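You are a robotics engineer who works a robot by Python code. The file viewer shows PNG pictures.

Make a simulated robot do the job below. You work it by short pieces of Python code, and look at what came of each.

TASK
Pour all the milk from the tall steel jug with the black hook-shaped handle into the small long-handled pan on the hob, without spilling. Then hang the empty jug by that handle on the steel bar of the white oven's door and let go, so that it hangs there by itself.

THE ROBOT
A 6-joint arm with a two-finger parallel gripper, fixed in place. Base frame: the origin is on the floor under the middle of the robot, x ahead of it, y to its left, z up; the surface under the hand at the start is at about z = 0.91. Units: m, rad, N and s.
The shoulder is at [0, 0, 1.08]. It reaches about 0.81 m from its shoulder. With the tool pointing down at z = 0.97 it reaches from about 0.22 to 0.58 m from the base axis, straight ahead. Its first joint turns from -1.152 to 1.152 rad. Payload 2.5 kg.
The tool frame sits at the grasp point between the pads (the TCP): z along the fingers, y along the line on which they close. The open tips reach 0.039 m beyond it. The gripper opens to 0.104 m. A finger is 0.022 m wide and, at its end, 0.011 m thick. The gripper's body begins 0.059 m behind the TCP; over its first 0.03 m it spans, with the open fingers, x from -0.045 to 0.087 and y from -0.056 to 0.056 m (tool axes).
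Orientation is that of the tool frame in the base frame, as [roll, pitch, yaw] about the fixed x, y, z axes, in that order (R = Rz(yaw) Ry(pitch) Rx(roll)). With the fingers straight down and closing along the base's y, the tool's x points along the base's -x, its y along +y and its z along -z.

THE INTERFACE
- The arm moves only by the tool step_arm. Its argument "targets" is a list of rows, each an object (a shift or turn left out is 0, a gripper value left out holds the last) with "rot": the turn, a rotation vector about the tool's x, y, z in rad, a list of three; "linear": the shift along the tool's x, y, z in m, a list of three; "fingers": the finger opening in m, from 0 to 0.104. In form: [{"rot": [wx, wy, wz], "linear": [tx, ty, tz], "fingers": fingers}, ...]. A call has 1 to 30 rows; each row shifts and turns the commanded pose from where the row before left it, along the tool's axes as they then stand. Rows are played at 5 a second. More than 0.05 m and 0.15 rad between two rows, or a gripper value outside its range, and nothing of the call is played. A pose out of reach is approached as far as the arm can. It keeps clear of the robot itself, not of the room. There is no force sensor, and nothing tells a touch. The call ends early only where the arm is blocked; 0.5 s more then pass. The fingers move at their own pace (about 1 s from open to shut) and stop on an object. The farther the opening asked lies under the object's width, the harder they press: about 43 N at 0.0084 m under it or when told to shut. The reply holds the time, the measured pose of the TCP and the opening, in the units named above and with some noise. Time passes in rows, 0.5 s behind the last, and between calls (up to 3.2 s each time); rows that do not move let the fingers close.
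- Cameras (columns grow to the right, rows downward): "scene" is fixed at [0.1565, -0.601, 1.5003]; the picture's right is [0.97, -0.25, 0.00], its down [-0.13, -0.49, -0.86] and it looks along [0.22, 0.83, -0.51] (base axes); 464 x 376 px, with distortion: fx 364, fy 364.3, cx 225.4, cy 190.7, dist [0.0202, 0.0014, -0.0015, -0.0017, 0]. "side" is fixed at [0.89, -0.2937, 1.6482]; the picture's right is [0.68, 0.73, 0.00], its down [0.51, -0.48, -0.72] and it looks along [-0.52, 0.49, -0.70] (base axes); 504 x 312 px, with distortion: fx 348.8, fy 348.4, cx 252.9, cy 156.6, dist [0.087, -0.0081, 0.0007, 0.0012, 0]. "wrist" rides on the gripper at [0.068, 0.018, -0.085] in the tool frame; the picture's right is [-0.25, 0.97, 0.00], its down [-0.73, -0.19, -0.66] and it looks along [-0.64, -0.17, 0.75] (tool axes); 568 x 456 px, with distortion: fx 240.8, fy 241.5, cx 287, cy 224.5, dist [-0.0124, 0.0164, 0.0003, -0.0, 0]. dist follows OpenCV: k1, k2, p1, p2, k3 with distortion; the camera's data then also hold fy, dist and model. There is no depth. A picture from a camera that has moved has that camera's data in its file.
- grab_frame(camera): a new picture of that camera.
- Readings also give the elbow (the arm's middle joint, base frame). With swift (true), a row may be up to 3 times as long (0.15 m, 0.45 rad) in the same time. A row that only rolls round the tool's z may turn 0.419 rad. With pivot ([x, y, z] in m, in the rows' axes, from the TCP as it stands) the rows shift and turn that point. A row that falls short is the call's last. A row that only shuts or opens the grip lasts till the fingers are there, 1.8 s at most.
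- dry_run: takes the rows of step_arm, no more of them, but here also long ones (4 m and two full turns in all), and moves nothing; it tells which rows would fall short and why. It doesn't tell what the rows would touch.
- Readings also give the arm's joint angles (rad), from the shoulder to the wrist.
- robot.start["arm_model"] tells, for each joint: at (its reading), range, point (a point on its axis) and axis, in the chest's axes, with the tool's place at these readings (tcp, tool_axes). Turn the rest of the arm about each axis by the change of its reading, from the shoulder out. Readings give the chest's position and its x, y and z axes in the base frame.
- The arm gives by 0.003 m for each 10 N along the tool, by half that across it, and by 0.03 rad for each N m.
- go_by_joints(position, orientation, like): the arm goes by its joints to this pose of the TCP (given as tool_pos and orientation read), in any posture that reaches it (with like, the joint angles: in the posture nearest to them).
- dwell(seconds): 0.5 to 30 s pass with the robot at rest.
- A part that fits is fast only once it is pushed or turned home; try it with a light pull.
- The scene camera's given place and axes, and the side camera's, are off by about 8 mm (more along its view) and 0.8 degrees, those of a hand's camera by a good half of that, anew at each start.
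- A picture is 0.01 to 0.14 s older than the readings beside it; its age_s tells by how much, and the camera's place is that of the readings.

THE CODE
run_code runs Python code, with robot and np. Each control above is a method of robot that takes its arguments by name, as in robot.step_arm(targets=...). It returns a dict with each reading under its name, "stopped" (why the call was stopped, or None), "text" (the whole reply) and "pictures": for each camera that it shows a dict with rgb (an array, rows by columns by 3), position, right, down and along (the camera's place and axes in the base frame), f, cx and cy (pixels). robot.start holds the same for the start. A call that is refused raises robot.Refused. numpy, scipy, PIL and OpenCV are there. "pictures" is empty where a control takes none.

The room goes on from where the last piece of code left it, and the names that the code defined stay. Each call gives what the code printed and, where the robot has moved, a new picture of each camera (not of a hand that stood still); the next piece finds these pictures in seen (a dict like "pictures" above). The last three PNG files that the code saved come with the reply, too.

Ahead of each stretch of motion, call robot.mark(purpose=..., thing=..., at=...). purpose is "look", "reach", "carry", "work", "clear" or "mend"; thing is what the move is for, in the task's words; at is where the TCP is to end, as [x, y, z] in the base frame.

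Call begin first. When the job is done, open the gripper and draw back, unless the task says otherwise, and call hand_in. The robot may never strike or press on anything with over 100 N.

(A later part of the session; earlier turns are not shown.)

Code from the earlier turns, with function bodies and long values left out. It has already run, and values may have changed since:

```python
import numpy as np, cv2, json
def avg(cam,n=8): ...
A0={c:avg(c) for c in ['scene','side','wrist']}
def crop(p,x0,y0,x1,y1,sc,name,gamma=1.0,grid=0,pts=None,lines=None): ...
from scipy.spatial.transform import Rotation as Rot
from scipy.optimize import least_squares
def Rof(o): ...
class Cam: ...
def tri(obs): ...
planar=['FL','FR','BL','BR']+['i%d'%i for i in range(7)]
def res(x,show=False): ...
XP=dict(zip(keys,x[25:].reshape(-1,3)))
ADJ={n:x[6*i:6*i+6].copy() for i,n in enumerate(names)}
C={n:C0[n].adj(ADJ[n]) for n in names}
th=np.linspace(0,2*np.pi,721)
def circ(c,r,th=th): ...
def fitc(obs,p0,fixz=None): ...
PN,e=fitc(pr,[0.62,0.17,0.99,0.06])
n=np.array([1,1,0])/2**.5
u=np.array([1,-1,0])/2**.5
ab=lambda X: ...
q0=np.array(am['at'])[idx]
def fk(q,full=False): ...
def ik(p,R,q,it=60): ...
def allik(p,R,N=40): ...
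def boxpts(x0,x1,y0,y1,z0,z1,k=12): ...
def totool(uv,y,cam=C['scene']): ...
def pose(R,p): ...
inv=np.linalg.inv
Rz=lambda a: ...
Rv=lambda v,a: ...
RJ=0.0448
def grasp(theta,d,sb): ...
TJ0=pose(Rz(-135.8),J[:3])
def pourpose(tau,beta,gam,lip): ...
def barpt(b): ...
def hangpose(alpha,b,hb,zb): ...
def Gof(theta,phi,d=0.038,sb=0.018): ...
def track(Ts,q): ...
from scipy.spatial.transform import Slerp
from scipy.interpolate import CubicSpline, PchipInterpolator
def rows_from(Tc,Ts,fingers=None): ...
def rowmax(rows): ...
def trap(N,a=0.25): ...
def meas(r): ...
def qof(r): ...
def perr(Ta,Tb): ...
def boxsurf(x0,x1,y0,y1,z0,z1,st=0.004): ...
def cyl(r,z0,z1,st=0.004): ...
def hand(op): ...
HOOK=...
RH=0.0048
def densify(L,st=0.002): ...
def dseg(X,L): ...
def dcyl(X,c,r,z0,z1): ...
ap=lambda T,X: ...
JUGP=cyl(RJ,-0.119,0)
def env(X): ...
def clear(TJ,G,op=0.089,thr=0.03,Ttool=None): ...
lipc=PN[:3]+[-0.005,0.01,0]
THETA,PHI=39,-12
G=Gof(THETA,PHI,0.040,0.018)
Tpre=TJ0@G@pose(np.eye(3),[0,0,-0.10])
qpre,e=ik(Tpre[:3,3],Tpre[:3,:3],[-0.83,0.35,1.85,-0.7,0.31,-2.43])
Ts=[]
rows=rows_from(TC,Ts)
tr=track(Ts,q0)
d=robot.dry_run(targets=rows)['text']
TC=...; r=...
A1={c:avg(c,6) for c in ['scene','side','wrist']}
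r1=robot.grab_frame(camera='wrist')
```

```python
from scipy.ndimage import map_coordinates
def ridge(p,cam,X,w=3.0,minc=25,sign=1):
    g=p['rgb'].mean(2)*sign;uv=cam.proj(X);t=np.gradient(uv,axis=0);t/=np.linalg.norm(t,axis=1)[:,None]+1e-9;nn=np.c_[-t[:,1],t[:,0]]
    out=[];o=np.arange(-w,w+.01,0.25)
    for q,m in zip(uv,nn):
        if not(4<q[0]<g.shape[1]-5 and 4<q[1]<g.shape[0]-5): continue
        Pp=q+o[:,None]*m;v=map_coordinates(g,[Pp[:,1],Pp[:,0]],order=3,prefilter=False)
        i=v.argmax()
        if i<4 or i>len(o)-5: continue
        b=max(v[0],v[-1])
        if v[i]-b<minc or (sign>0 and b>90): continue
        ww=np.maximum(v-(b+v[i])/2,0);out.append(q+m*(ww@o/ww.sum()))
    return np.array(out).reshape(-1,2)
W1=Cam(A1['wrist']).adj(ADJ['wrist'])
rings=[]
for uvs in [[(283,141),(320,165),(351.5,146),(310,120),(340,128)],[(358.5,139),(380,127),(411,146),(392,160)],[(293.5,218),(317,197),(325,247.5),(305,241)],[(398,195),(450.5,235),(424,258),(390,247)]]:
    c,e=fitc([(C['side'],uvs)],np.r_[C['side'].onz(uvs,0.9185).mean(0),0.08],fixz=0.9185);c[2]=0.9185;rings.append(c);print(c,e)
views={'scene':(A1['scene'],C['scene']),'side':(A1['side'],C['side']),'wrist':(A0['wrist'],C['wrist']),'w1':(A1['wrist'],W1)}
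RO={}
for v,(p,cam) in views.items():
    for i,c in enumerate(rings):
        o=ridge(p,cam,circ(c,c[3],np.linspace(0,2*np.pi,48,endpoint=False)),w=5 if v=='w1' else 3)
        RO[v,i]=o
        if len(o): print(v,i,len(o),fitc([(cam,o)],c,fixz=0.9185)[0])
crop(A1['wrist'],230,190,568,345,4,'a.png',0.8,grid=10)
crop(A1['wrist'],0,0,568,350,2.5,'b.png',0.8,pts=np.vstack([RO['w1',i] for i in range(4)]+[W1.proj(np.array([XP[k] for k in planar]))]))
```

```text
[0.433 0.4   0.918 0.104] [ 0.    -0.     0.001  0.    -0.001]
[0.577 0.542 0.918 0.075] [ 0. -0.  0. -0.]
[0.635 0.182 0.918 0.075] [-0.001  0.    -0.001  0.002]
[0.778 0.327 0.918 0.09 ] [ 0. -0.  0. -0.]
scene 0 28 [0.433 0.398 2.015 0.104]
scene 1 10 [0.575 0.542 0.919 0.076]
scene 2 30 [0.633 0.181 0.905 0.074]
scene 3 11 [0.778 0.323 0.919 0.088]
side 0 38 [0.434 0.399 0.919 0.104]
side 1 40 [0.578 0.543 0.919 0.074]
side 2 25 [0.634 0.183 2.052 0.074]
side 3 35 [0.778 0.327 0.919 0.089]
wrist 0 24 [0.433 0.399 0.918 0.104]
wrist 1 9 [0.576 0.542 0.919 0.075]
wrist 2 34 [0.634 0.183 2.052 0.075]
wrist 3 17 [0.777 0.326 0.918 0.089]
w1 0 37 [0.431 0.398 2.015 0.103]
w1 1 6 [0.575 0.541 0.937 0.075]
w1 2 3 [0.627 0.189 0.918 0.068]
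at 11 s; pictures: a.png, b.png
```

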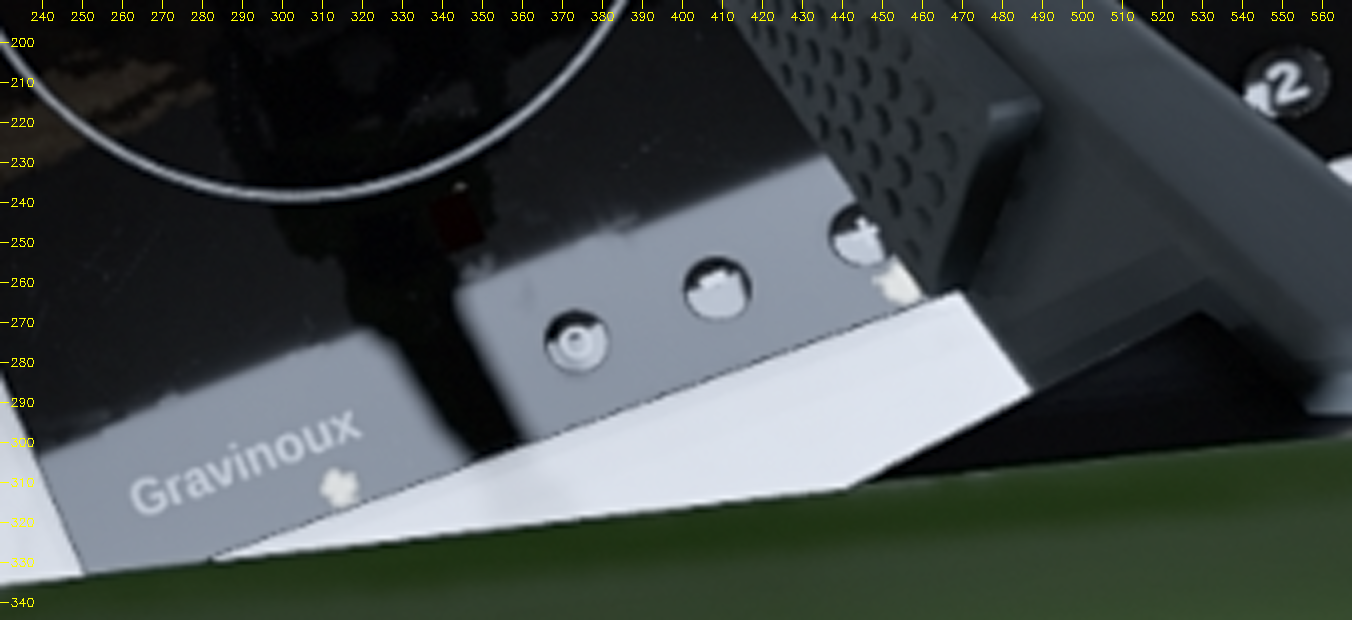

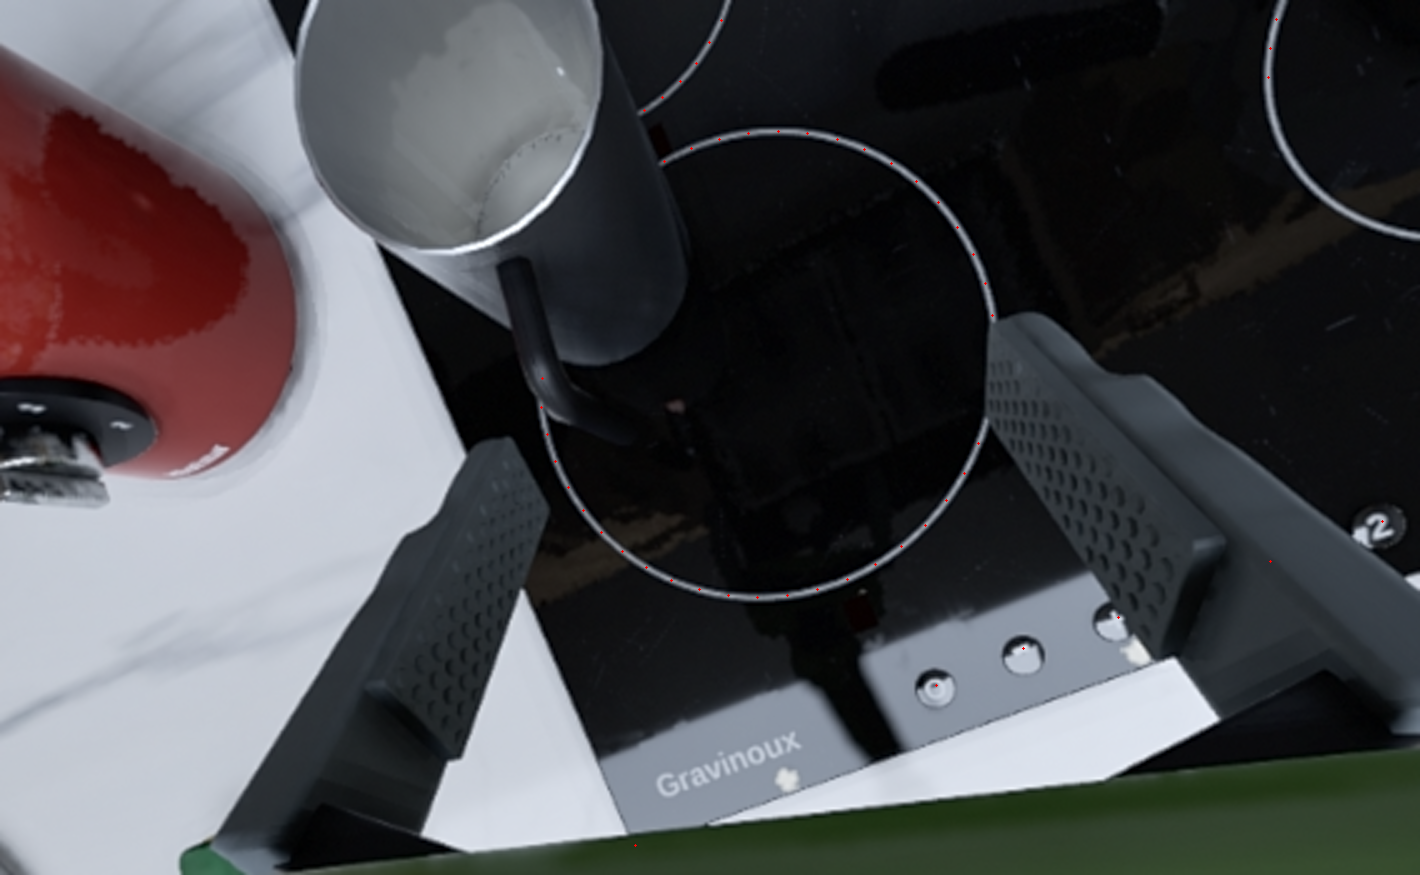

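```python
jr=[(W1,[(124.5,0.5),(119.5,16),(117.8,36),(120,56),(128,74),(140,88),(155,96.5),(175,100),(192,97.5),(208,89.5),(222,75.5),(232,58),(238.5,40),(240,20),(237,1)]),
(C['side'],[(331.7,99),(334,103.5),(340,108),(347,109.8),(355,109),(361,105),(362.5,101),(358,95),(348,91.7),(338,92.8)]),
(C['scene'],[(239.3,137),(234,132.7),(226,131.7),(236,140.8)])]
J1,e=fitc(jr,[0.46,0.48,1.037,0.045]);print('rim',J1.round(4),(e*1000).round(1))
print('wrist only',fitc(jr[:1],J1,fixz=1.0368)[0].round(4),fitc(jr[:1],J1,fixz=1.036)[0].round(4))
jb=[(W1,[(224,144),(236,146),(250,143),(262,135),(271,122),(274.5,108)]),(C['scene'],[(213,170),(219,173),(226,173.8),(233,172.5)]),(C['side'],[(325,132),(331,137.5),(339,140.3)])]
Jb,e=fitc(jb,J1,fixz=0.918);print('base',Jb.round(4),(e*1000).round(1))
for nm,o in dict(root=[(W1,(205,104.5)),(C['scene'],(217.7,144.7))],bend=[(W1,(219,156)),(C['scene'],(210.5,149)),(C['side'],(317.3,103))],tip=[(W1,(251.5,173.5)),(C['scene'],(209.8,170)),(C['side'],(313.8,120.7))]).items():
    X,e=tri(o);d=X[:2]-J1[:2];print(nm,X,e,np.linalg.norm(d).round(4),np.degrees(np.arctan2(d[1],d[0])).round(1),(X[2]-J1[2]).round(4))
for uv in [(192,83),(200,66),(213,56),(226,51.5)]:
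    d=W1.ray([uv])[0]
    for t in np.arange(0.15,0.55,0.0005):
        X=W1.pos+t*d
        if X[2]<1.0 and np.linalg.norm(X[:2]-J1[:2])>0.0435: print('milk z',X[2]);break
TJ1=pose(Rz(-136),J1[:3])
M=np.vstack([circ([0,0,0],RJ,th[::12]),circ([0,0,-0.119],RJ,th[::12]),densify(HOOK,0.004)])
crop(A1['wrist'],100,0,300,200,6,'a.png',0.5,grid=10,pts=W1.proj(ap(TJ1,M)))
crop(A1['side'],300,80,375,150,14,'b.png',0.6,grid=5,pts=C['side'].proj(ap(TJ1,M)))
crop(A1['scene'],195,120,255,185,14,'c.png',0.6,grid=5,pts=C['scene'].proj(ap(TJ1,M)))
```

```text
rim [0.452 0.487 1.036 0.045] [-1.3 -1.1 -0.9 -0.   0.2  0.4  0.2  0.3  0.9  1.2  1.   0.7  1.3  1.4  1.6 -3.  -4.9 -2.4 -1.  -1.7 -2.   0.9  3.6  3.  -0.7  0.3 -0.6 -1.6  4. ]
wrist only [0.452 0.485 1.036 0.045] [0.452 0.485 1.052 0.045]
base [0.45  0.488 1.036 0.045] [ 0.2  0.5  1.1  1.7  2.   2.  -0.4 -2.4 -1.8 -1.6 -0.  -1.6  0.3]
root [0.417 0.458 1.023] [array([ 0.4, -0.9]), array([-0.2,  0. ])] 0.0457 -140.9 -0.0132
bend [0.387 0.437 1.019] [array([ 0.7, -3.1]), array([-0.4,  0.3]), array([-0.2, -0.2])] 0.0824 -142.5 -0.0164
tip [0.384 0.435 0.948] [array([-1.7, -1.5]), array([ 0.1, -0.4]), array([-0.9,  0.7])] 0.0859 -142.7 -0.0882
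milk z 0.945185230505621
milk z 0.9462667841112693
milk z 0.9450390110056609
milk z 0.9450233135902771
at 11 s; pictures: a.png, b.png, c.png
```

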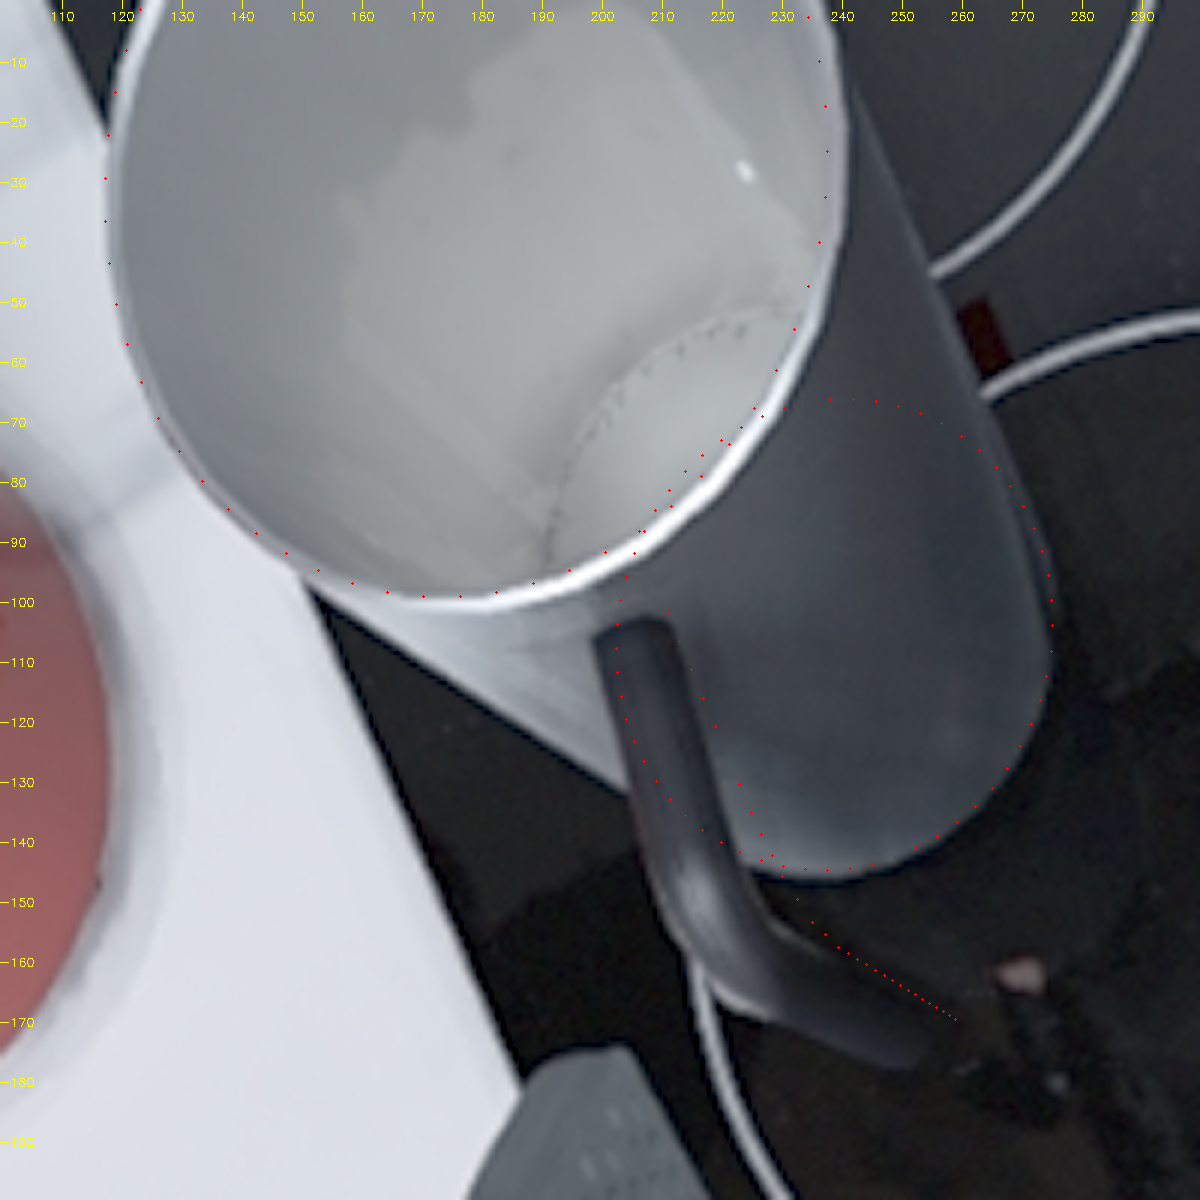

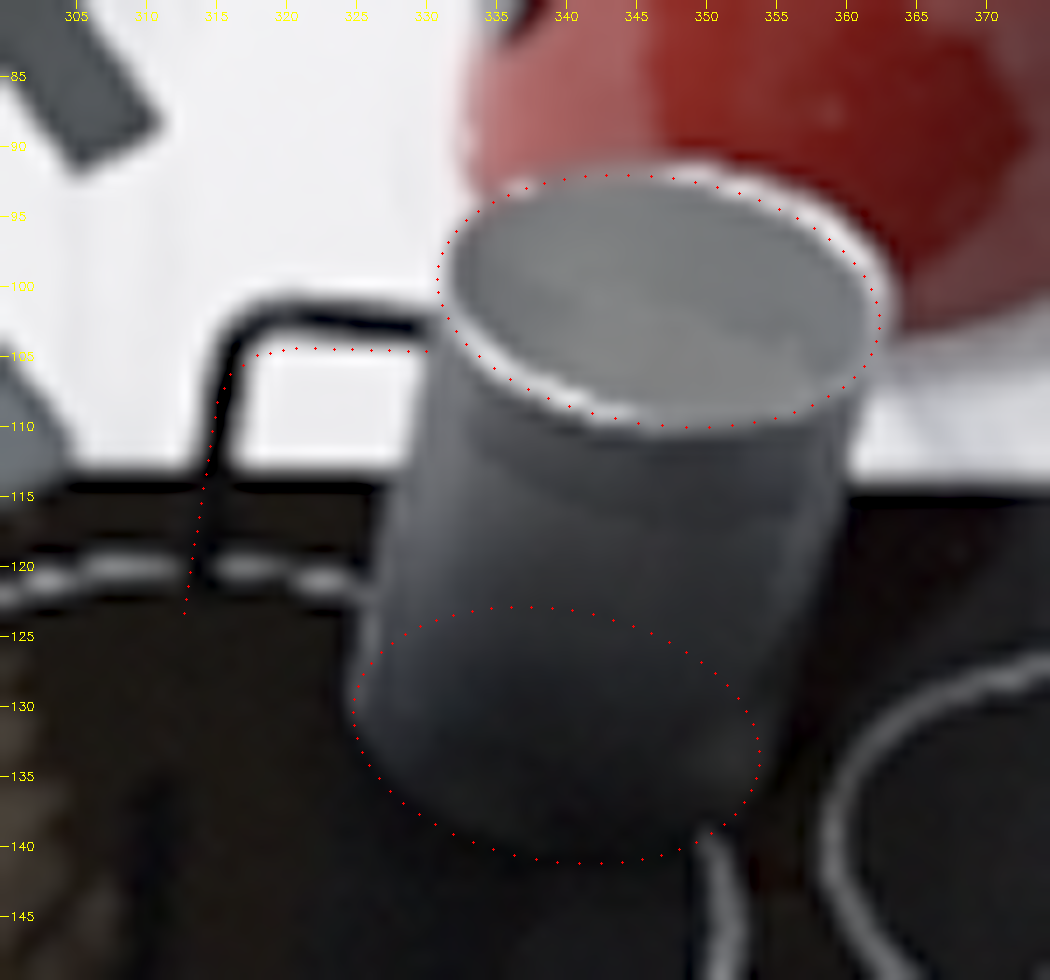

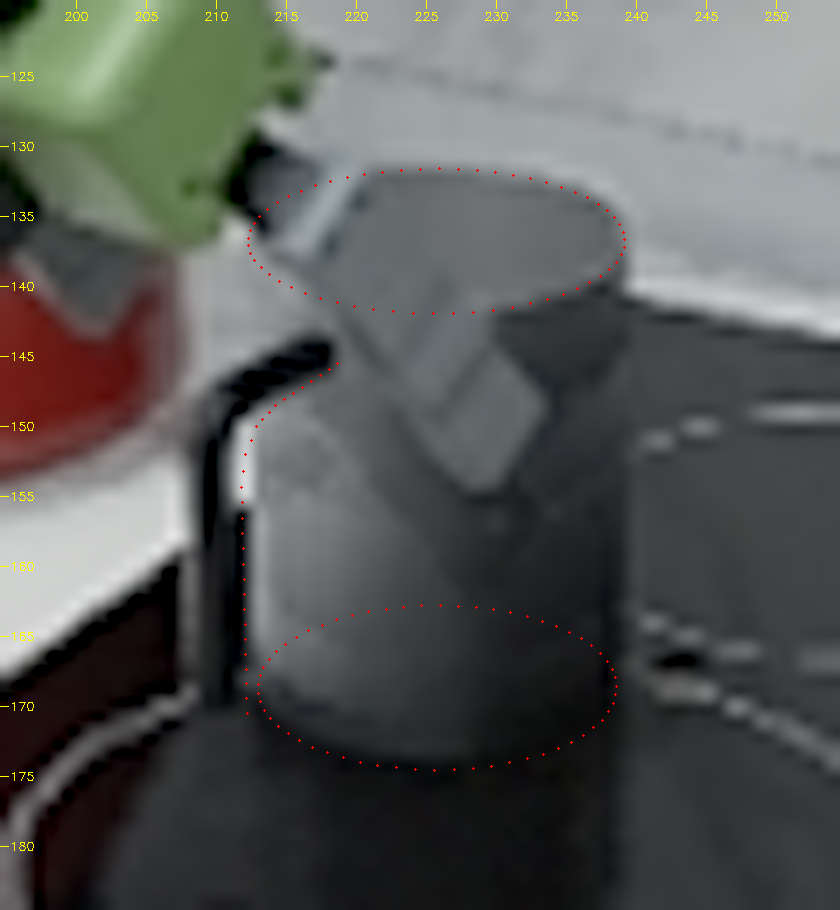

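```python
RJ=0.0455;JUGP=cyl(RJ,-0.119,0)
HOOK=np.array([[0.0455,0,-0.0142],[0.072,0,-0.0142],[0.080,0,-0.0165],[0.085,0,-0.0215],[0.0868,0,-0.029],[0.0868,0,-0.088]]);RH=0.005
TJ1=pose(Rz(-142.3),np.array([0.4518,0.4858,1.0365]))
qn=qof(r)
for theta,phi in [(39,0),(39,-4),(39,-8),(40,-5)]:
    G=Gof(theta,phi,0.04,0.018)
    Ts=[TJ1@G@pose(np.eye(3),[0,0,-k]) for k in (0.09,0.045,0)]+[pose(np.eye(3),[0,0,0.05])@TJ1@G]
    print(theta,phi);print(track(Ts,qn))
def lerpT(Ta,Tb,t):
    return pose(Slerp([0,1],Rot.from_matrix([Ta[:3,:3],Tb[:3,:3]]))(t).as_matrix(),Ta[:3,3]+t*(Tb[:3,3]-Ta[:3,3]))
def jugclear(Tt,TJ,op=0.104):
    X=ap(inv(TJ)@Tt,np.vstack(list(hand(op).values())))
    return round((dseg(X,HOOK).min()-RH)*1000,1),round(dcyl(X,np.zeros(3),RJ,-.119,0).min()*1000,1)
G=Gof(39,-6,0.04,0.018)
Tpre=TJ1@G@pose(np.eye(3),[0,0,-0.09])
Ts=[lerpT(TC,Tpre,t) for t in trap(8,0.5)]
print([jugclear(T,TJ1) for T in Ts],Tpre[:3,3])
print('blender',min(dcyl(ap(T,np.vstack(list(hand(0.104).values()))),0.76*n-0.265*u,0.095,0.9,1.4).min() for T in Ts+[TJ1@G]))
```

```text
39 0
[[-0.891  0.614  1.402 -0.462  0.555 -2.814  0.   ]
 [-0.878  0.739  1.303 -0.453  0.523 -2.813  0.   ]
 [-0.866  0.873  1.171 -0.438  0.516 -2.833  0.   ]
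 [-0.866  0.817  1.091 -0.413  0.67  -2.949  0.   ]]
39 -4
[[-0.919  0.626  1.381 -0.578  0.604 -2.662  0.   ]
 [-0.901  0.749  1.283 -0.569  0.568 -2.662  0.   ]
 [-0.884  0.881  1.154 -0.55   0.558 -2.686  0.   ]
 [-0.884  0.826  1.072 -0.509  0.707 -2.82   0.   ]]
39 -8
[[-0.946  0.642  1.351 -0.674  0.664 -2.538  0.   ]
 [-0.923  0.762  1.257 -0.664  0.625 -2.539  0.   ]
 [-0.902  0.893  1.13  -0.644  0.611 -2.564  0.   ]
 [-0.902  0.839  1.047 -0.596  0.756 -2.71   0.   ]]
40 -5
[[-0.929  0.621  1.403 -0.637  0.582 -2.575  0.   ]
 [-0.909  0.745  1.303 -0.627  0.547 -2.576  0.   ]
 [-0.89   0.877  1.172 -0.606  0.537 -2.605  0.   ]
 [-0.89   0.821  1.093 -0.549  0.682 -2.754  0.   ]]
[(np.float64(43.0), np.float64(61.9)), (np.float64(37.9), np.float64(54.9)), (np.float64(33.1), np.float64(45.1)), (np.float64(34.3), np.float64(35.9)), (np.float64(40.8), np.float64(29.8)), (np.float64(48.5), np.float64(26.7)), (np.float64(47.9), np.float64(26.0)), (np.float64(45.8), np.float64(25.9))] [0.394 0.45  1.08 ]
blender 0.09478418191446153
at 11 s; pictures: none, as the robot has not moved
```

```python
rows=rows_from(TC,Ts);print(rowmax(rows))
robot.mark(purpose='reach',thing='the tall steel jug',at=[float(v) for v in (TJ1@G)[:3,3]])
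r=robot.step_arm(targets=rows);TC=Ts[-1];print(r['text']);print(perr(meas(r),TC))
A2=avg('wrist',4);W2=Cam(A2).adj(ADJ['wrist'])
M=np.vstack([circ([0,0,0],RJ,th[::12]),circ([0,0,-0.119],RJ,th[::12]),densify(HOOK,0.004)])
crop(A2,180,20,440,300,4,'a.png',0.6,grid=10,pts=W2.proj(ap(TJ1,M)))
```

```text
(np.float64(0.018027635144590253), np.float64(0.0016697714719010376))
time_s: 13.3
tool_pos: [0.3933, 0.449, 1.079]
orientation: [3.14, -0.683, 0.555]
opening: 0.1041
joint angles: [-0.932, 0.63, 0.0, 1.375, -0.632, 0.625, -2.592]
elbow: [0.1289, 0.1738, 1.3322]
joints allow a turn about the tool's z of: [5.585, -0.349]
chest position: [-0.0, -0.0006, 1.0798]
chest axes: [[1.0, 0.0, 0.0], [0.0, 1.0, 0.0], [0.0, 0.0, 1.0]]
(array([-0.673, -1.085, -1.432]), array([ 0.01 , -0.15 ,  0.042]))
at 13 s; pictures: scene, wrist, side, a.png
```

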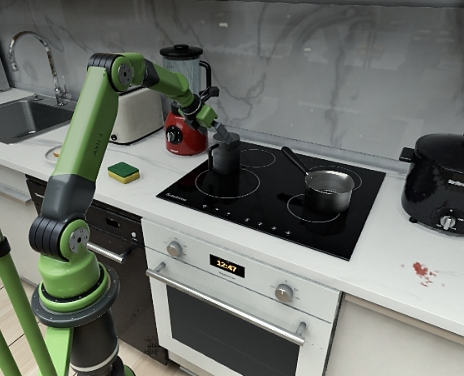

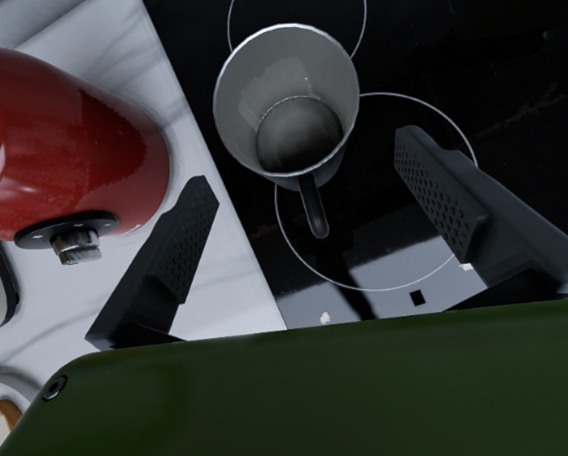

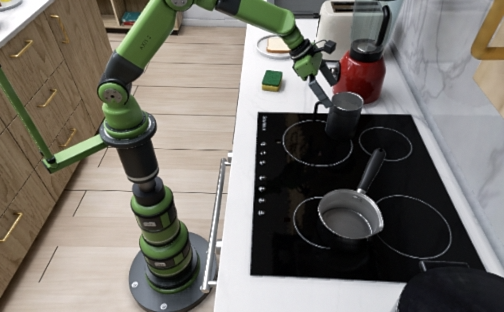

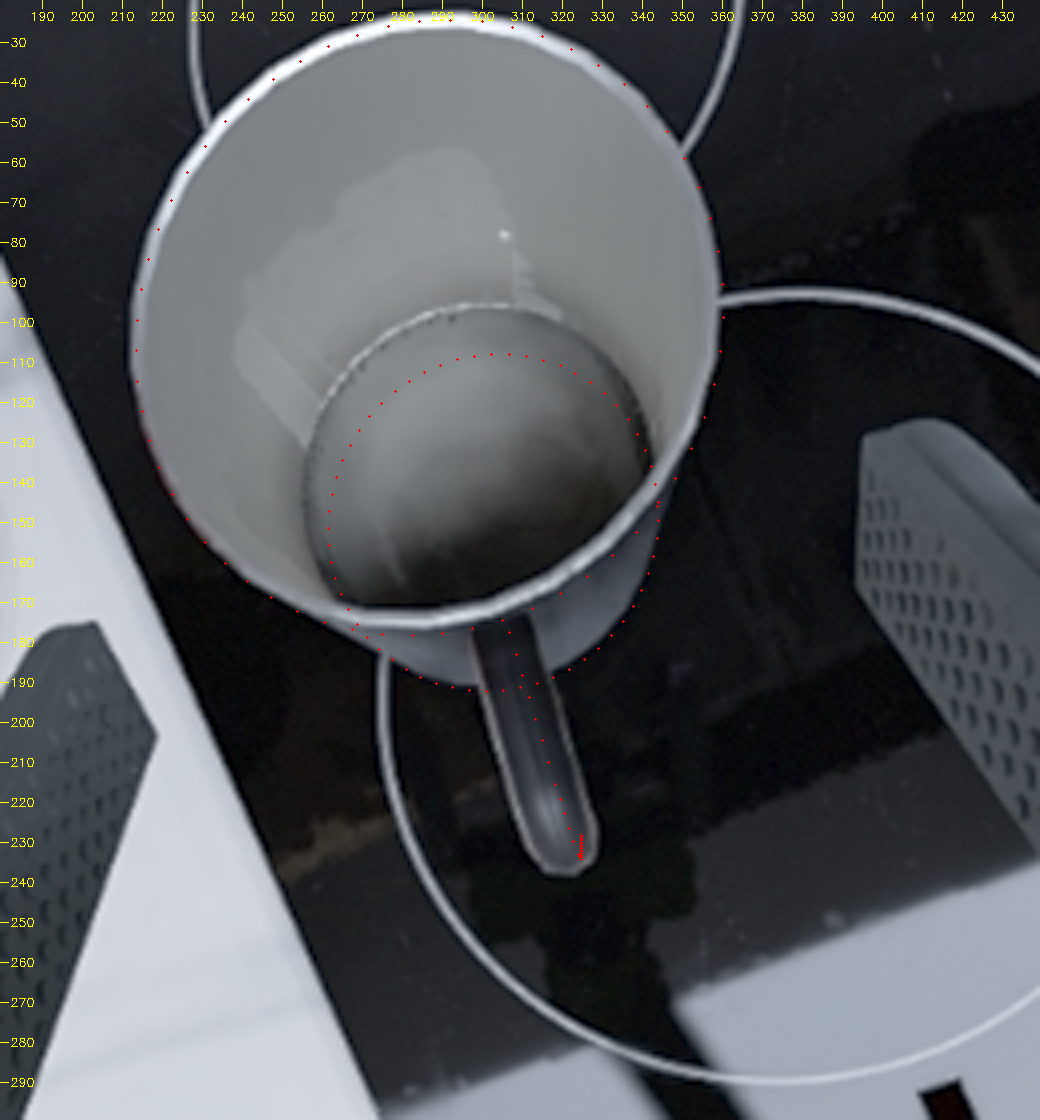

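```python
rim2=[(290,24.3),(270,27.5),(250,37),(232,52),(219,73),(213,100),(216.5,130),(229,153),(250,168.5),(280,174.7),(305,171),(325,160.5),(342,142),(354,118),(358.5,95),(355,70),(345,50),(327,34),(308,26)]
Jn,e=fitc([(W2,rim2),jr[0]],J1);print(Jn.round(4).tolist(),(e*1000).round(1))
print(fitc([(W2,rim2)],J1,fixz=1.0365)[0].round(4).tolist())
# hook: centre-line points in four views
obs=[(W2,[(305,177),(309,192),(313,207),(317.5,222),(321,231.5)]),(W1,[(205,105),(209,120),(212.5,135),(216.5,151),(222,159.5),(231,164),(241,169.5),(250,173.5)]),
(C['side'],[(329,103),(324,102.3),(319.5,102),(316.7,104),(315.7,108),(315,112),(314,120)]),(C['scene'],[(217,144.8),(213.5,146.5),(210.3,150),(209.8,155),(209.8,165)])]
def hookline(zt,ho,rb,zb=-0.088,slope=0):
    a=np.linspace(0,np.pi/2,8)
    return np.vstack([[0.04,0,zt],np.c_[ho-rb+rb*np.sin(a),0*a,zt-rb+rb*np.cos(a)],[ho+slope,0,zb-0.01]])
def f(p):
    L=ap(pose(Rz(p[0]),Jn[:3]),hookline(*p[1:4],slope=p[4]));o=[]
    for cam,uv in obs: o+=list(dseg(np.array(uv,float),cam.proj(L)))
    return np.r_[o,(p[3]-0.014)/0.005]
so=least_squares(f,[-143,-0.014,0.087,0.014,0],x_scale=[1,.001,.001,.001,.001]);print(so.x.round(4).tolist(),so.fun.round(1))
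for uv in [(256,145),(262,118),(297,96),(325,105),(339,125)]:
    d=W2.ray([uv])[0]
    for t in np.arange(0.15,0.55,0.0005):
        X=W2.pos+t*d
        if X[2]<1.0 and np.linalg.norm(X[:2]-Jn[:2])>0.0435: print('milk z',round(X[2],4));break
```

```text
[0.4537, 0.4883, 1.0329, 0.0462] [-0.4 -0.6 -0.6  0.   0.2 -0.1  0.2  0.4 -0.2 -0.9 -0.4 -0.1 -0.5 -0.3  0.3  0.6  0.8  0.3 -0.  -0.5 -0.2 -0.1  0.7  0.7  0.6  0.1 -0.2  0.1  0.2
 -0.2 -0.6  0.   0.2  0.5]
[0.4526, 0.4871, 9.6555, 0.045]
[-143.2959, -0.0127, 0.088, 0.0105, 0.0001] [ 0.6  0.4  0.1  0.3  0.3  0.9  0.7  0.1  0.9  0.7  0.1  0.7  0.3  0.4  0.6  0.5  0.7  0.7  0.7  1.   0.4  0.4  0.7  0.7  0.4 -0.7]
milk z 0.9408
milk z 0.9448
milk z 0.9445
milk z 0.9412
milk z 0.9367
at 13 s; pictures: none, as the robot has not moved
```

```python
HOOK=hookline(-0.0138,0.0875,0.011);HOOK[-1,2]=-0.088;HOOK[0,0]=RJ
TJ2=pose(Rz(-143.3),np.array([0.4528,0.4872,1.0355]))
G=Gof(39,-5,0.04,0.018)
Tg=TJ2@G;Tg[:3,3]+=[0.0005,0.0008,0.001]
Ts=[lerpT(TC,Tg,t) for t in trap(9,0.45)]
print([jugclear(T,TJ2) for T in Ts])
rows=rows_from(TC,Ts)+[{},{'fingers':0.078},{}]
rows=[{'linear':[0,0,0],**x} if 'rot' not in x and 'fingers' not in x else x for x in rows]
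robot.mark(purpose='reach',thing='the tall steel jug',at=[float(v) for v in Tg[:3,3]])
r=robot.step_arm(targets=rows);TC=Ts[-1];print(r['text']);print(perr(meas(r),TC))
A3=avg('wrist',4);W3=Cam(A3).adj(ADJ['wrist'])
M=np.vstack([circ([0,0,0],RJ,th[::12]),circ([0,0,-0.119],RJ,th[::12]),densify(HOOK,0.004)])
crop(A3,100,40,500,400,3,'a.png',0.6,grid=10,pts=W3.proj(ap(TJ2,M)))
```

```text
Traceback (most recent call last):
  File "code23", line 6, in <module>
    Ts=[lerpT(TC,Tg,t) for t in trap(9,0.45)]
        ~~~~~^^^^^^^^^
  File "code20", line 11, in lerpT
    return pose(Slerp([0,1],Rot.from_matrix([Ta[:3,:3],Tb[:3,:3]]))(t).as_matrix(),Ta[:3,3]+t*(Tb[:3,3]-Ta[:3,3]))
                ~~~~~~~~~~~~~~~~~~~~~~~~~~~~~~~~~~~~~~~~~~~~~~~~~~~^^^
ValueError: Interpolation times must be within the range [0, 1], both inclusive.
at 13 s; pictures: none, as the robot has not moved
```

```python
def lerpT(Ta,Tb,t):
    rv=Rot.from_matrix(Ta[:3,:3].T@Tb[:3,:3]).as_rotvec()
    return pose(Ta[:3,:3]@Rot.from_rotvec(t*rv).as_matrix(),Ta[:3,3]+t*(Tb[:3,3]-Ta[:3,3]))
Z={'rot':[0,0,0],'linear':[0,0,0]}
Ts=[lerpT(TC,Tg,t) for t in trap(9,0.45)]
print([jugclear(T,TJ2) for T in Ts])
rows=rows_from(TC,Ts)+[dict(Z),dict(Z,fingers=0.078),dict(Z)]
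robot.mark(purpose='reach',thing='the tall steel jug',at=[float(v) for v in Tg[:3,3]])
r=robot.step_arm(targets=rows);TC=Ts[-1];print(r['text']);print(perr(meas(r),TC))
A3=avg('wrist',4);W3=Cam(A3).adj(ADJ['wrist'])
M=np.vstack([circ([0,0,0],RJ,th[::12]),circ([0,0,-0.119],RJ,th[::12]),densify(HOOK,0.004)])
crop(A3,100,40,500,400,3,'a.png',0.6,grid=10,pts=W3.proj(ap(TJ2,M)))
```

```text
[(np.float64(46.7), np.float64(24.7)), (np.float64(45.0), np.float64(18.6)), (np.float64(44.0), np.float64(10.9)), (np.float64(43.9), np.float64(7.6)), (np.float64(43.8), np.float64(6.5)), (np.float64(31.8), np.float64(6.4)), (np.float64(20.0), np.float64(6.2)), (np.float64(11.8), np.float64(6.1)), (np.float64(9.0), np.float64(6.1))]
time_s: 16.8
tool_pos: [0.4428, 0.4817, 1.0106]
orientation: [3.14, -0.683, 0.555]
opening: 0.0911
joint angles: [-0.894, 0.894, 0.0, 1.129, -0.599, 0.588, -2.628]
elbow: [0.1742, 0.2137, 1.2642]
joints allow a turn about the tool's z of: [5.585, -0.349]
chest position: [-0.0, -0.0006, 1.0798]
chest axes: [[1.0, 0.0, 0.0], [0.0, 1.0, 0.0], [0.0, 0.0, 1.0]]
(array([-0.862, -0.348,  0.111]), array([ 0.01 , -0.15 ,  0.042]))
at 17 s; pictures: scene, wrist, side, a.png
```

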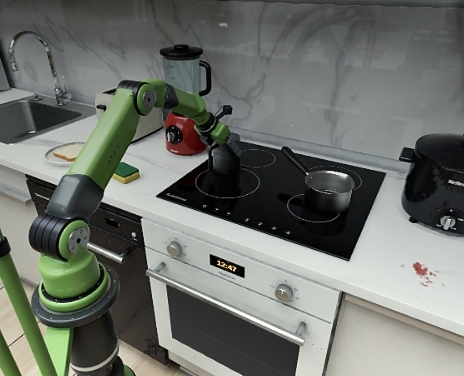

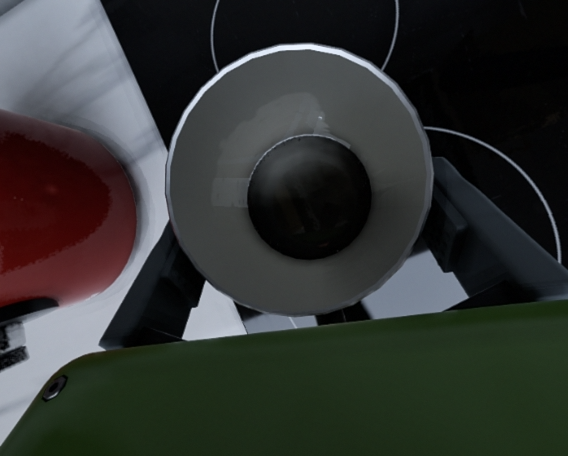

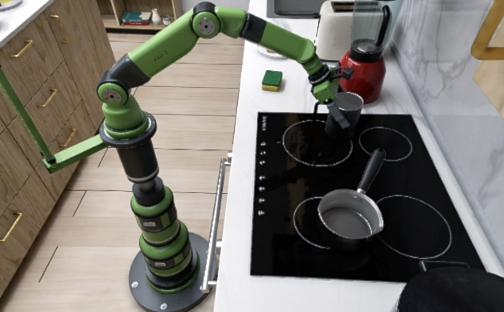

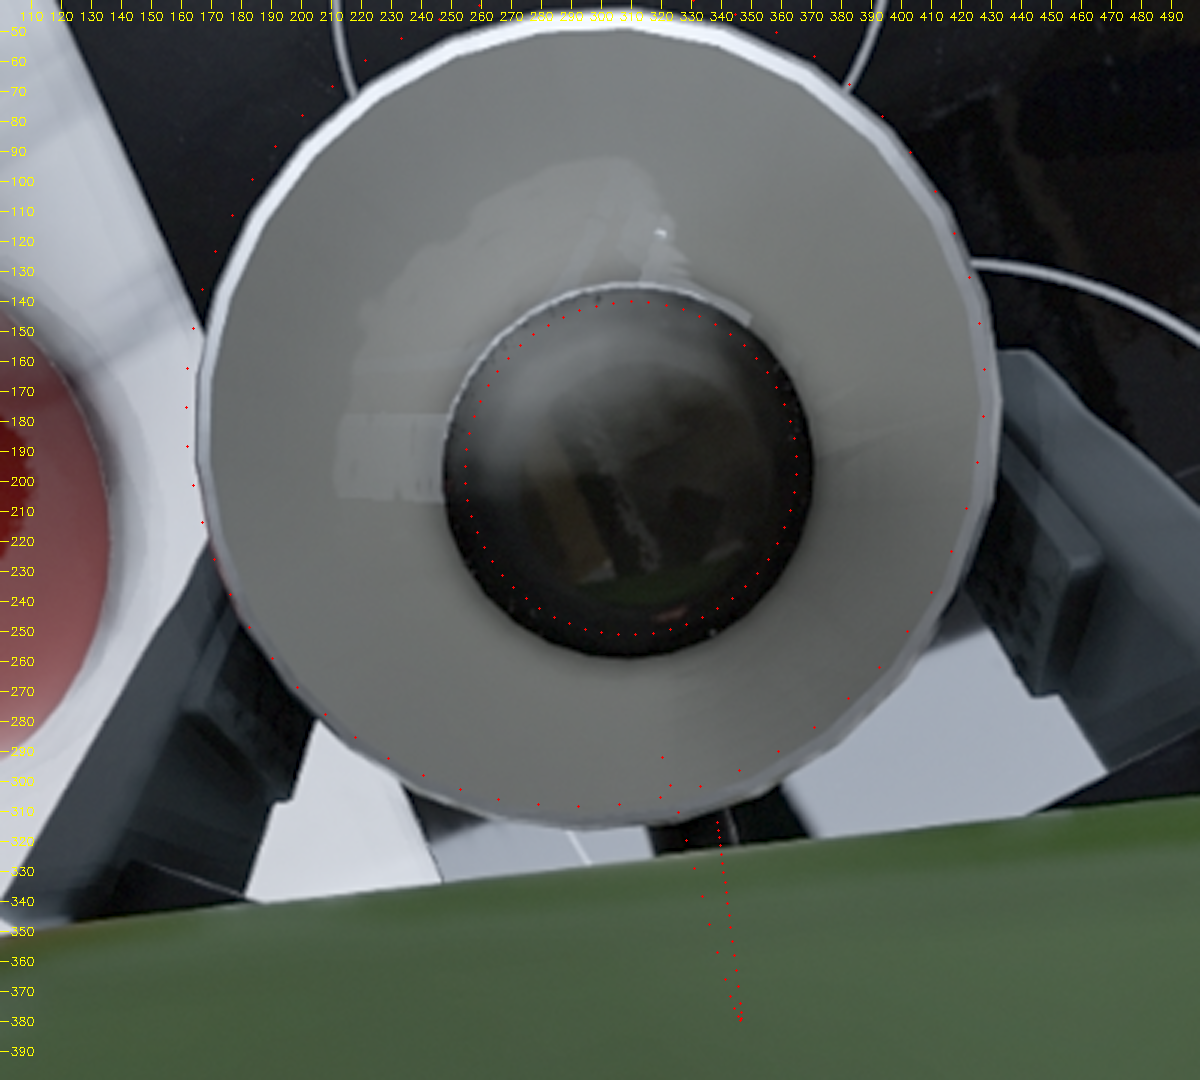

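```python
rim3=[(300,46),(270,48.5),(240,58.5),(210,78),(188,105),(172,140),(167,180),(171.5,215),(186,253),(212,284),(250,306),(293,314),(335,309),(372,292),(403,265),(423,228),(431.5,180),(428,145),(413,108),(388,77),(360,57),(330,47.5)]
Tm=meas(r)
for zz in (1.033,1.0345,1.036):
    c,e=fitc([(W3,rim3)],Jn,fixz=zz);c[2]=zz;print(c.round(4).tolist(),np.abs(e).max().round(4),ap(inv(Tm),c[None,:3]).round(4).tolist())
Jn3,e=fitc([(W3,rim3),(W2,rim2),jr[0]],Jn);print(Jn3.round(4).tolist(),np.abs(e).max())
# volume vs tilt
def vol(tau,R=0.0445,H=0.116):
    xs=np.linspace(-R,R,400);w=2*np.sqrt(R*R-xs*xs);h=np.clip(H-(R-xs)*np.tan(np.radians(tau)),0,H);return (w*h).sum()*(xs[1]-xs[0])*1e6
print([(t,round(vol(t))) for t in (50,55,60,65,70,75,80,85,88)],np.pi*0.0445**2*0.025*1e6)
```

```text
[0.4511, 0.4853, 1.033, 0.0466] 0.0007 [[0.0211, 0.0014, -0.0117]]
[0.4511, 0.485, 1.0345, 0.0458] 0.0007 [[0.0219, 0.0016, -0.013]]
[0.451, 0.4847, 1.036, 0.045] 0.0007 [[0.0227, 0.0018, -0.0143]]
[0.4517, 0.4856, 1.0365, 0.0449] 0.0020167745162402856
[(50, 392), (55, 327), (60, 261), (65, 199), (70, 143), (75, 93), (80, 51), (85, 18), (88, 5)] 155.52847130677966
at 17 s; pictures: none, as the robot has not moved
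```

```python
RJ=0.0465;JUGP=cyl(RJ,-0.118,0)
TJ3=pose(Rz(-143.3),np.array([0.4514,0.4851,1.0348]))
G=inv(TJ3)@Tm
BETA=108
def pp(tau,gam,lip): return pourpose(tau,BETA,gam,np.array(lip))
def lipat(gam,back,hh): return PN[:3]+[-back*np.cos(np.radians(gam)),-back*np.sin(np.radians(gam)),hh]
gam0=216.7+BETA
lip0=ap(TJ3,np.array([[RJ*np.cos(np.radians(BETA)),RJ*np.sin(np.radians(BETA)),0]]))[0];print(lip0)
KP=[(55,241,0.016,.060),(65,238,0.016,.051),(75,233,0.015,.044),(85,227,0.013,.038),(95,220,0.010,.035),(105,214,0.008,.036),(114,209,0.006,.040)]
Ts=[pp(t,g,lipat(g,b,hh))@G for t,g,b,hh in KP]
print(track(Ts,np.array([-0.34,1.0,0.8,-0.3,0.5,-1.8])))
for t,g,b,hh in KP: print(t,clear(pp(t,g,lipat(g,b,hh)),G,0.092))
```

```text
[0.489 0.458 1.035]
[[-0.393  1.265  0.2   -0.448  0.965 -1.719  0.013]
 [-0.375  1.104  0.618 -0.39   0.522 -1.389  0.   ]
 [-0.37   1.031  0.86  -0.825  0.222 -0.658  0.   ]
 [-0.378  1.004  1.02  -2.186  0.278  0.819  0.   ]
 [-0.401  1.008  1.119 -2.524  0.565  1.159  0.   ]
 [-0.428  1.035  1.166 -2.641  0.845  1.258  0.   ]
 [-0.454  1.076  1.167 -2.697  1.085  1.285  0.   ]]
55 [(15, 'jug/pan'), (17, 'f+/pan'), (28, 'f+/panh')]
65 [(16, 'f+/pan'), (21, 'jug/pan'), (24, 'f+/panh')]
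75 [(16, 'f+/pan'), (24, 'f+/panh'), (26, 'jug/pan')]
85 [(18, 'f+/pan'), (26, 'f+/panh')]
95 [(22, 'f+/pan'), (28, 'f+/panh')]
105 [(21, 'cam/pan'), (27, 'f+/pan')]
114 [(12, 'cam/pan'), (27, 'body/pan'), (29, 'f+/pan')]
at 17 s; pictures: none, as the robot has not moved
```

```python
import time
HP=np.vstack(list(hand(0.092).values()))
rs=np.random.RandomState(1)
HPs=np.vstack([HP[rs.choice(len(HP),900,replace=False)]])
BODY=np.vstack([ap(G,HPs),cyl(RJ,-0.118,0,0.008),densify(HOOK,0.005)])
def envv(X):
    return np.array([dcyl(X,PN,0.072,0.9,PN[2]+0.002).min(),(dseg(X,np.array([[0.662,0.268,0.982],[0.625,0.403,1.012]]))-0.016).min()])
def wristinfo(T):
    w=T[:3,3]-0.2085*T[:3,2];d=w-[0,0,1.08];L=np.linalg.norm(d);l1,l2=0.3311,0.2713
    A=np.arccos(np.clip((L*L+l2*l2-l1*l1)/(2*L*l2),-1,1));el=np.arcsin(d[2]/L)-A;az=np.arctan2(d[1],d[0])
    fz=np.array([np.cos(el)*np.cos(az),np.cos(el)*np.sin(az),np.sin(el)]);left=np.array([-np.sin(az),np.cos(az),0]);up=np.cross(fz,left)
    return L,T[:3,2]@left,T[:3,2]@up
for tau,gams in [(60,(236,242,248,254)),(68,(228,234,240,246)),(76,(222,228,234)),(84,(216,222,228)),(92,(212,218,224)),(102,(208,214,220)),(112,(204,210,216))]:
    for g in gams:
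        hh=np.interp(tau,[60,68,76,84,92,112],[.052,.046,.042,.038,.036,.043])
        TJ=pp(tau,g,lipat(g,0.014,hh)+[-0.008,0,0]);L,lf,up=wristinfo(TJ@G)
        print(tau,g,round(L,3),round(lf,2),round(up,2),envv(ap(TJ,BODY)))
```

```text
60 236 0.594 -0.19 -0.62 [0.012 0.024]
60 242 0.587 -0.09 -0.56 [0.013 0.019]
60 248 0.582 0.02 -0.53 [0.013 0.014]
60 254 0.578 0.12 -0.51 [0.013 0.007]
68 228 0.584 -0.27 -0.44 [0.013 0.022]
68 234 0.576 -0.16 -0.39 [0.013 0.021]
68 240 0.57 -0.05 -0.35 [0.013 0.022]
68 246 0.565 0.06 -0.33 [0.013 0.017]
76 222 0.573 -0.34 -0.25 [0.015 0.024]
76 228 0.564 -0.23 -0.2 [0.015 0.022]
76 234 0.557 -0.11 -0.16 [0.015 0.021]
84 216 0.564 -0.43 -0.07 [0.017 0.028]
84 222 0.554 -0.31 -0.01 [0.017 0.025]
84 228 0.546 -0.19 0.03 [0.017 0.022]
92 212 0.554 -0.49 0.1 [0.022 0.029]
92 218 0.543 -0.38 0.16 [0.022 0.028]
92 224 0.535 -0.25 0.22 [0.022 0.026]
102 208 0.547 -0.56 0.28 [0.03  0.032]
102 214 0.535 -0.45 0.35 [0.03  0.033]
102 220 0.525 -0.32 0.41 [0.03  0.032]
112 204 0.545 -0.63 0.42 [0.019 0.033]
112 210 0.532 -0.52 0.5 [0.019 0.035]
112 216 0.521 -0.4 0.56 [0.019 0.036]
at 17 s; pictures: none, as the robot has not moved
```

```python
def pourkey(tau):
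    g=PchipInterpolator([60,68,76,84,92,102,114],[243,234,226,220,216,212,209])(tau)
    hh=PchipInterpolator([60,68,76,84,92,102,114],[.054,.047,.042,.038,.036,.038,.046])(tau)
    b=np.interp(tau,[60,85,114],[0.015,0.014,0.006])
    return float(g),lipat(g,b,hh)+[-0.006,0,0]
g60,l60=pourkey(60);print(g60,l60)
from scipy.interpolate import BSpline
def bsp(cp,k=3):
    cp=np.array(cp,float);m=len(cp);return BSpline(np.r_[[0]*k,np.linspace(0,1,m-k+1),[1]*k],cp,k)
cp=[[0,gam0,*lip0],[0,gam0,*(lip0+[0,0,0.035])],[8,308,0.485,0.40,1.10],[26,280,0.515,0.27,1.10],[44,256,0.60,0.195,1.09],[54,247,0.665,0.20,1.06],[60,g60,*l60]]
sp=bsp(cp)
def path_from(sp,N,a=0.25,w=0.15,fn=None):
    uu=np.linspace(0,1,400);TT=[fn(v) for v in sp(uu)]
    ds=[np.hypot(np.linalg.norm(A_[:3,3]-B_[:3,3]),w*np.linalg.norm(Rot.from_matrix(A_[:3,:3].T@B_[:3,:3]).as_rotvec())) for A_,B_ in zip(TT[:-1],TT[1:])]
    S=np.r_[0,np.cumsum(ds)];us=np.interp(trap(N,a)*S[-1],S,uu)
    return sp(us),[fn(v) for v in sp(us)]
vals,TJs=path_from(sp,30,0.3,fn=lambda v:pp(v[0],v[1],v[2:]))
off=inv(Tm)@TC
Ts=[TJ@G@off for TJ in TJs]
tr=track(Ts,qof(r))
for v,TJ,q in zip(vals,TJs,tr):
    X=ap(TJ,BODY);print(v,q,envv(X),(X[:,2].min()-0.918).round(3))
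rows=rows_from(TC,Ts);print(rowmax(rows));print(robot.dry_run(targets=rows)['text'])
```

```text
243.0 [0.683 0.212 1.042]
[  0.004 324.692   0.489   0.458   1.037] [-0.894  0.893  1.121 -0.593  0.599 -2.638  0.   ] [0.234 0.119] 0.001
[  0.065 324.565   0.489   0.458   1.042] [-0.893  0.886  1.115 -0.587  0.615 -2.652  0.   ] [0.234 0.118] 0.006
[  0.332 324.015   0.489   0.456   1.051] [-0.892  0.873  1.106 -0.58   0.641 -2.666  0.   ] [0.235 0.117] 0.015
[  1.019 322.618   0.489   0.451   1.061] [-0.89   0.854  1.099 -0.576  0.677 -2.669  0.   ] [0.234 0.116] 0.026
[  2.26  320.138   0.489   0.442   1.072] [-0.884  0.831  1.098 -0.576  0.715 -2.651  0.   ] [0.229 0.115] 0.036
[  4.009 316.729   0.489   0.429   1.08 ] [-0.874  0.805  1.105 -0.577  0.75  -2.615  0.   ] [0.222 0.115] 0.045
[  6.123 312.73    0.489   0.414   1.087] [-0.86   0.779  1.119 -0.576  0.778 -2.567  0.   ] [0.213 0.116] 0.052
[  8.46  308.467   0.491   0.397   1.092] [-0.841  0.753  1.138 -0.571  0.796 -2.513  0.   ] [0.203 0.112] 0.057
[ 10.902 304.202   0.493   0.379   1.095] [-0.818  0.729  1.16  -0.561  0.804 -2.459  0.   ] [0.193 0.106] 0.061
[ 13.366 300.069   0.496   0.361   1.097] [-0.792  0.707  1.182 -0.546  0.805 -2.409  0.   ] [0.182 0.1  ] 0.064
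[ 15.839 296.059   0.5     0.344   1.098] [-0.763  0.688  1.203 -0.528  0.799 -2.362  0.   ] [0.171 0.094] 0.067
[ 18.322 292.152   0.504   0.327   1.099] [-0.732  0.672  1.22  -0.506  0.79  -2.318  0.   ] [0.16  0.087] 0.069
[ 20.816 288.329   0.51    0.311   1.099] [-0.7    0.66   1.234 -0.483  0.777 -2.276  0.   ] [0.149 0.079] 0.071
[ 23.324 284.577   0.516   0.295   1.099] [-0.666  0.652  1.242 -0.458  0.763 -2.237  0.   ] [0.137 0.07 ] 0.073
[ 25.85  280.883   0.524   0.28    1.098] [-0.632  0.649  1.244 -0.432  0.748 -2.201  0.   ] [0.124 0.061] 0.074
[ 28.396 277.242   0.532   0.266   1.098] [-0.598  0.652  1.237 -0.406  0.734 -2.166  0.   ] [0.109 0.05 ] 0.076
[ 30.967 273.653   0.542   0.253   1.096] [-0.564  0.66   1.223 -0.381  0.721 -2.132  0.   ] [0.094 0.039] 0.077
[ 33.568 270.119   0.553   0.241   1.095] [-0.531  0.674  1.201 -0.356  0.708 -2.097  0.   ] [0.079 0.029] 0.079
[ 36.206 266.647   0.565   0.23    1.093] [-0.5    0.693  1.171 -0.333  0.696 -2.061  0.   ] [0.063 0.02 ] 0.08
[ 38.889 263.244   0.578   0.221   1.09 ] [-0.471  0.719  1.132 -0.312  0.684 -2.023  0.   ] [0.049 0.013] 0.081
[ 41.621 259.929   0.592   0.213   1.087] [-0.444  0.753  1.083 -0.294  0.673 -1.983  0.   ] [0.036 0.007] 0.081
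[ 44.394 256.745   0.607   0.207   1.083] [-0.421  0.794  1.024 -0.28   0.664 -1.939  0.   ] [0.025 0.001] 0.08
[ 47.145 253.792   0.623   0.203   1.077] [-0.402  0.842  0.954 -0.271  0.657 -1.894  0.   ] [ 0.018 -0.004] 0.079
[ 49.834 251.126   0.638   0.202   1.071] [-0.387  0.895  0.878 -0.266  0.652 -1.847  0.   ] [ 0.014 -0.007] 0.077
[ 52.413 248.781   0.652   0.202   1.064] [-0.378  0.948  0.801 -0.266  0.647 -1.798  0.   ] [ 0.013 -0.003] 0.074
[ 54.809 246.785   0.663   0.204   1.057] [-0.372  0.998  0.731 -0.269  0.64  -1.75   0.   ] [0.014 0.009] 0.071
[ 56.908 245.171   0.672   0.207   1.051] [-0.37   1.04   0.674 -0.275  0.63  -1.703  0.   ] [0.015 0.017] 0.069
[ 58.565 243.979   0.678   0.209   1.046] [-0.37   1.071  0.635 -0.281  0.618 -1.663  0.   ] [0.015 0.02 ] 0.067
[ 59.632 243.247   0.681   0.211   1.043] [-0.371  1.088  0.613 -0.286  0.608 -1.634  0.   ] [0.015 0.021] 0.065
[ 60.    243.      0.683   0.212   1.042] [-0.371  1.094  0.606 -0.288  0.604 -1.624  0.   ] [0.015 0.021] 0.065
(np.float64(0.019448829355713293), np.float64(0.08577109477017338))
every row is in reach
at 17 s; pictures: scene, wrist, side
```

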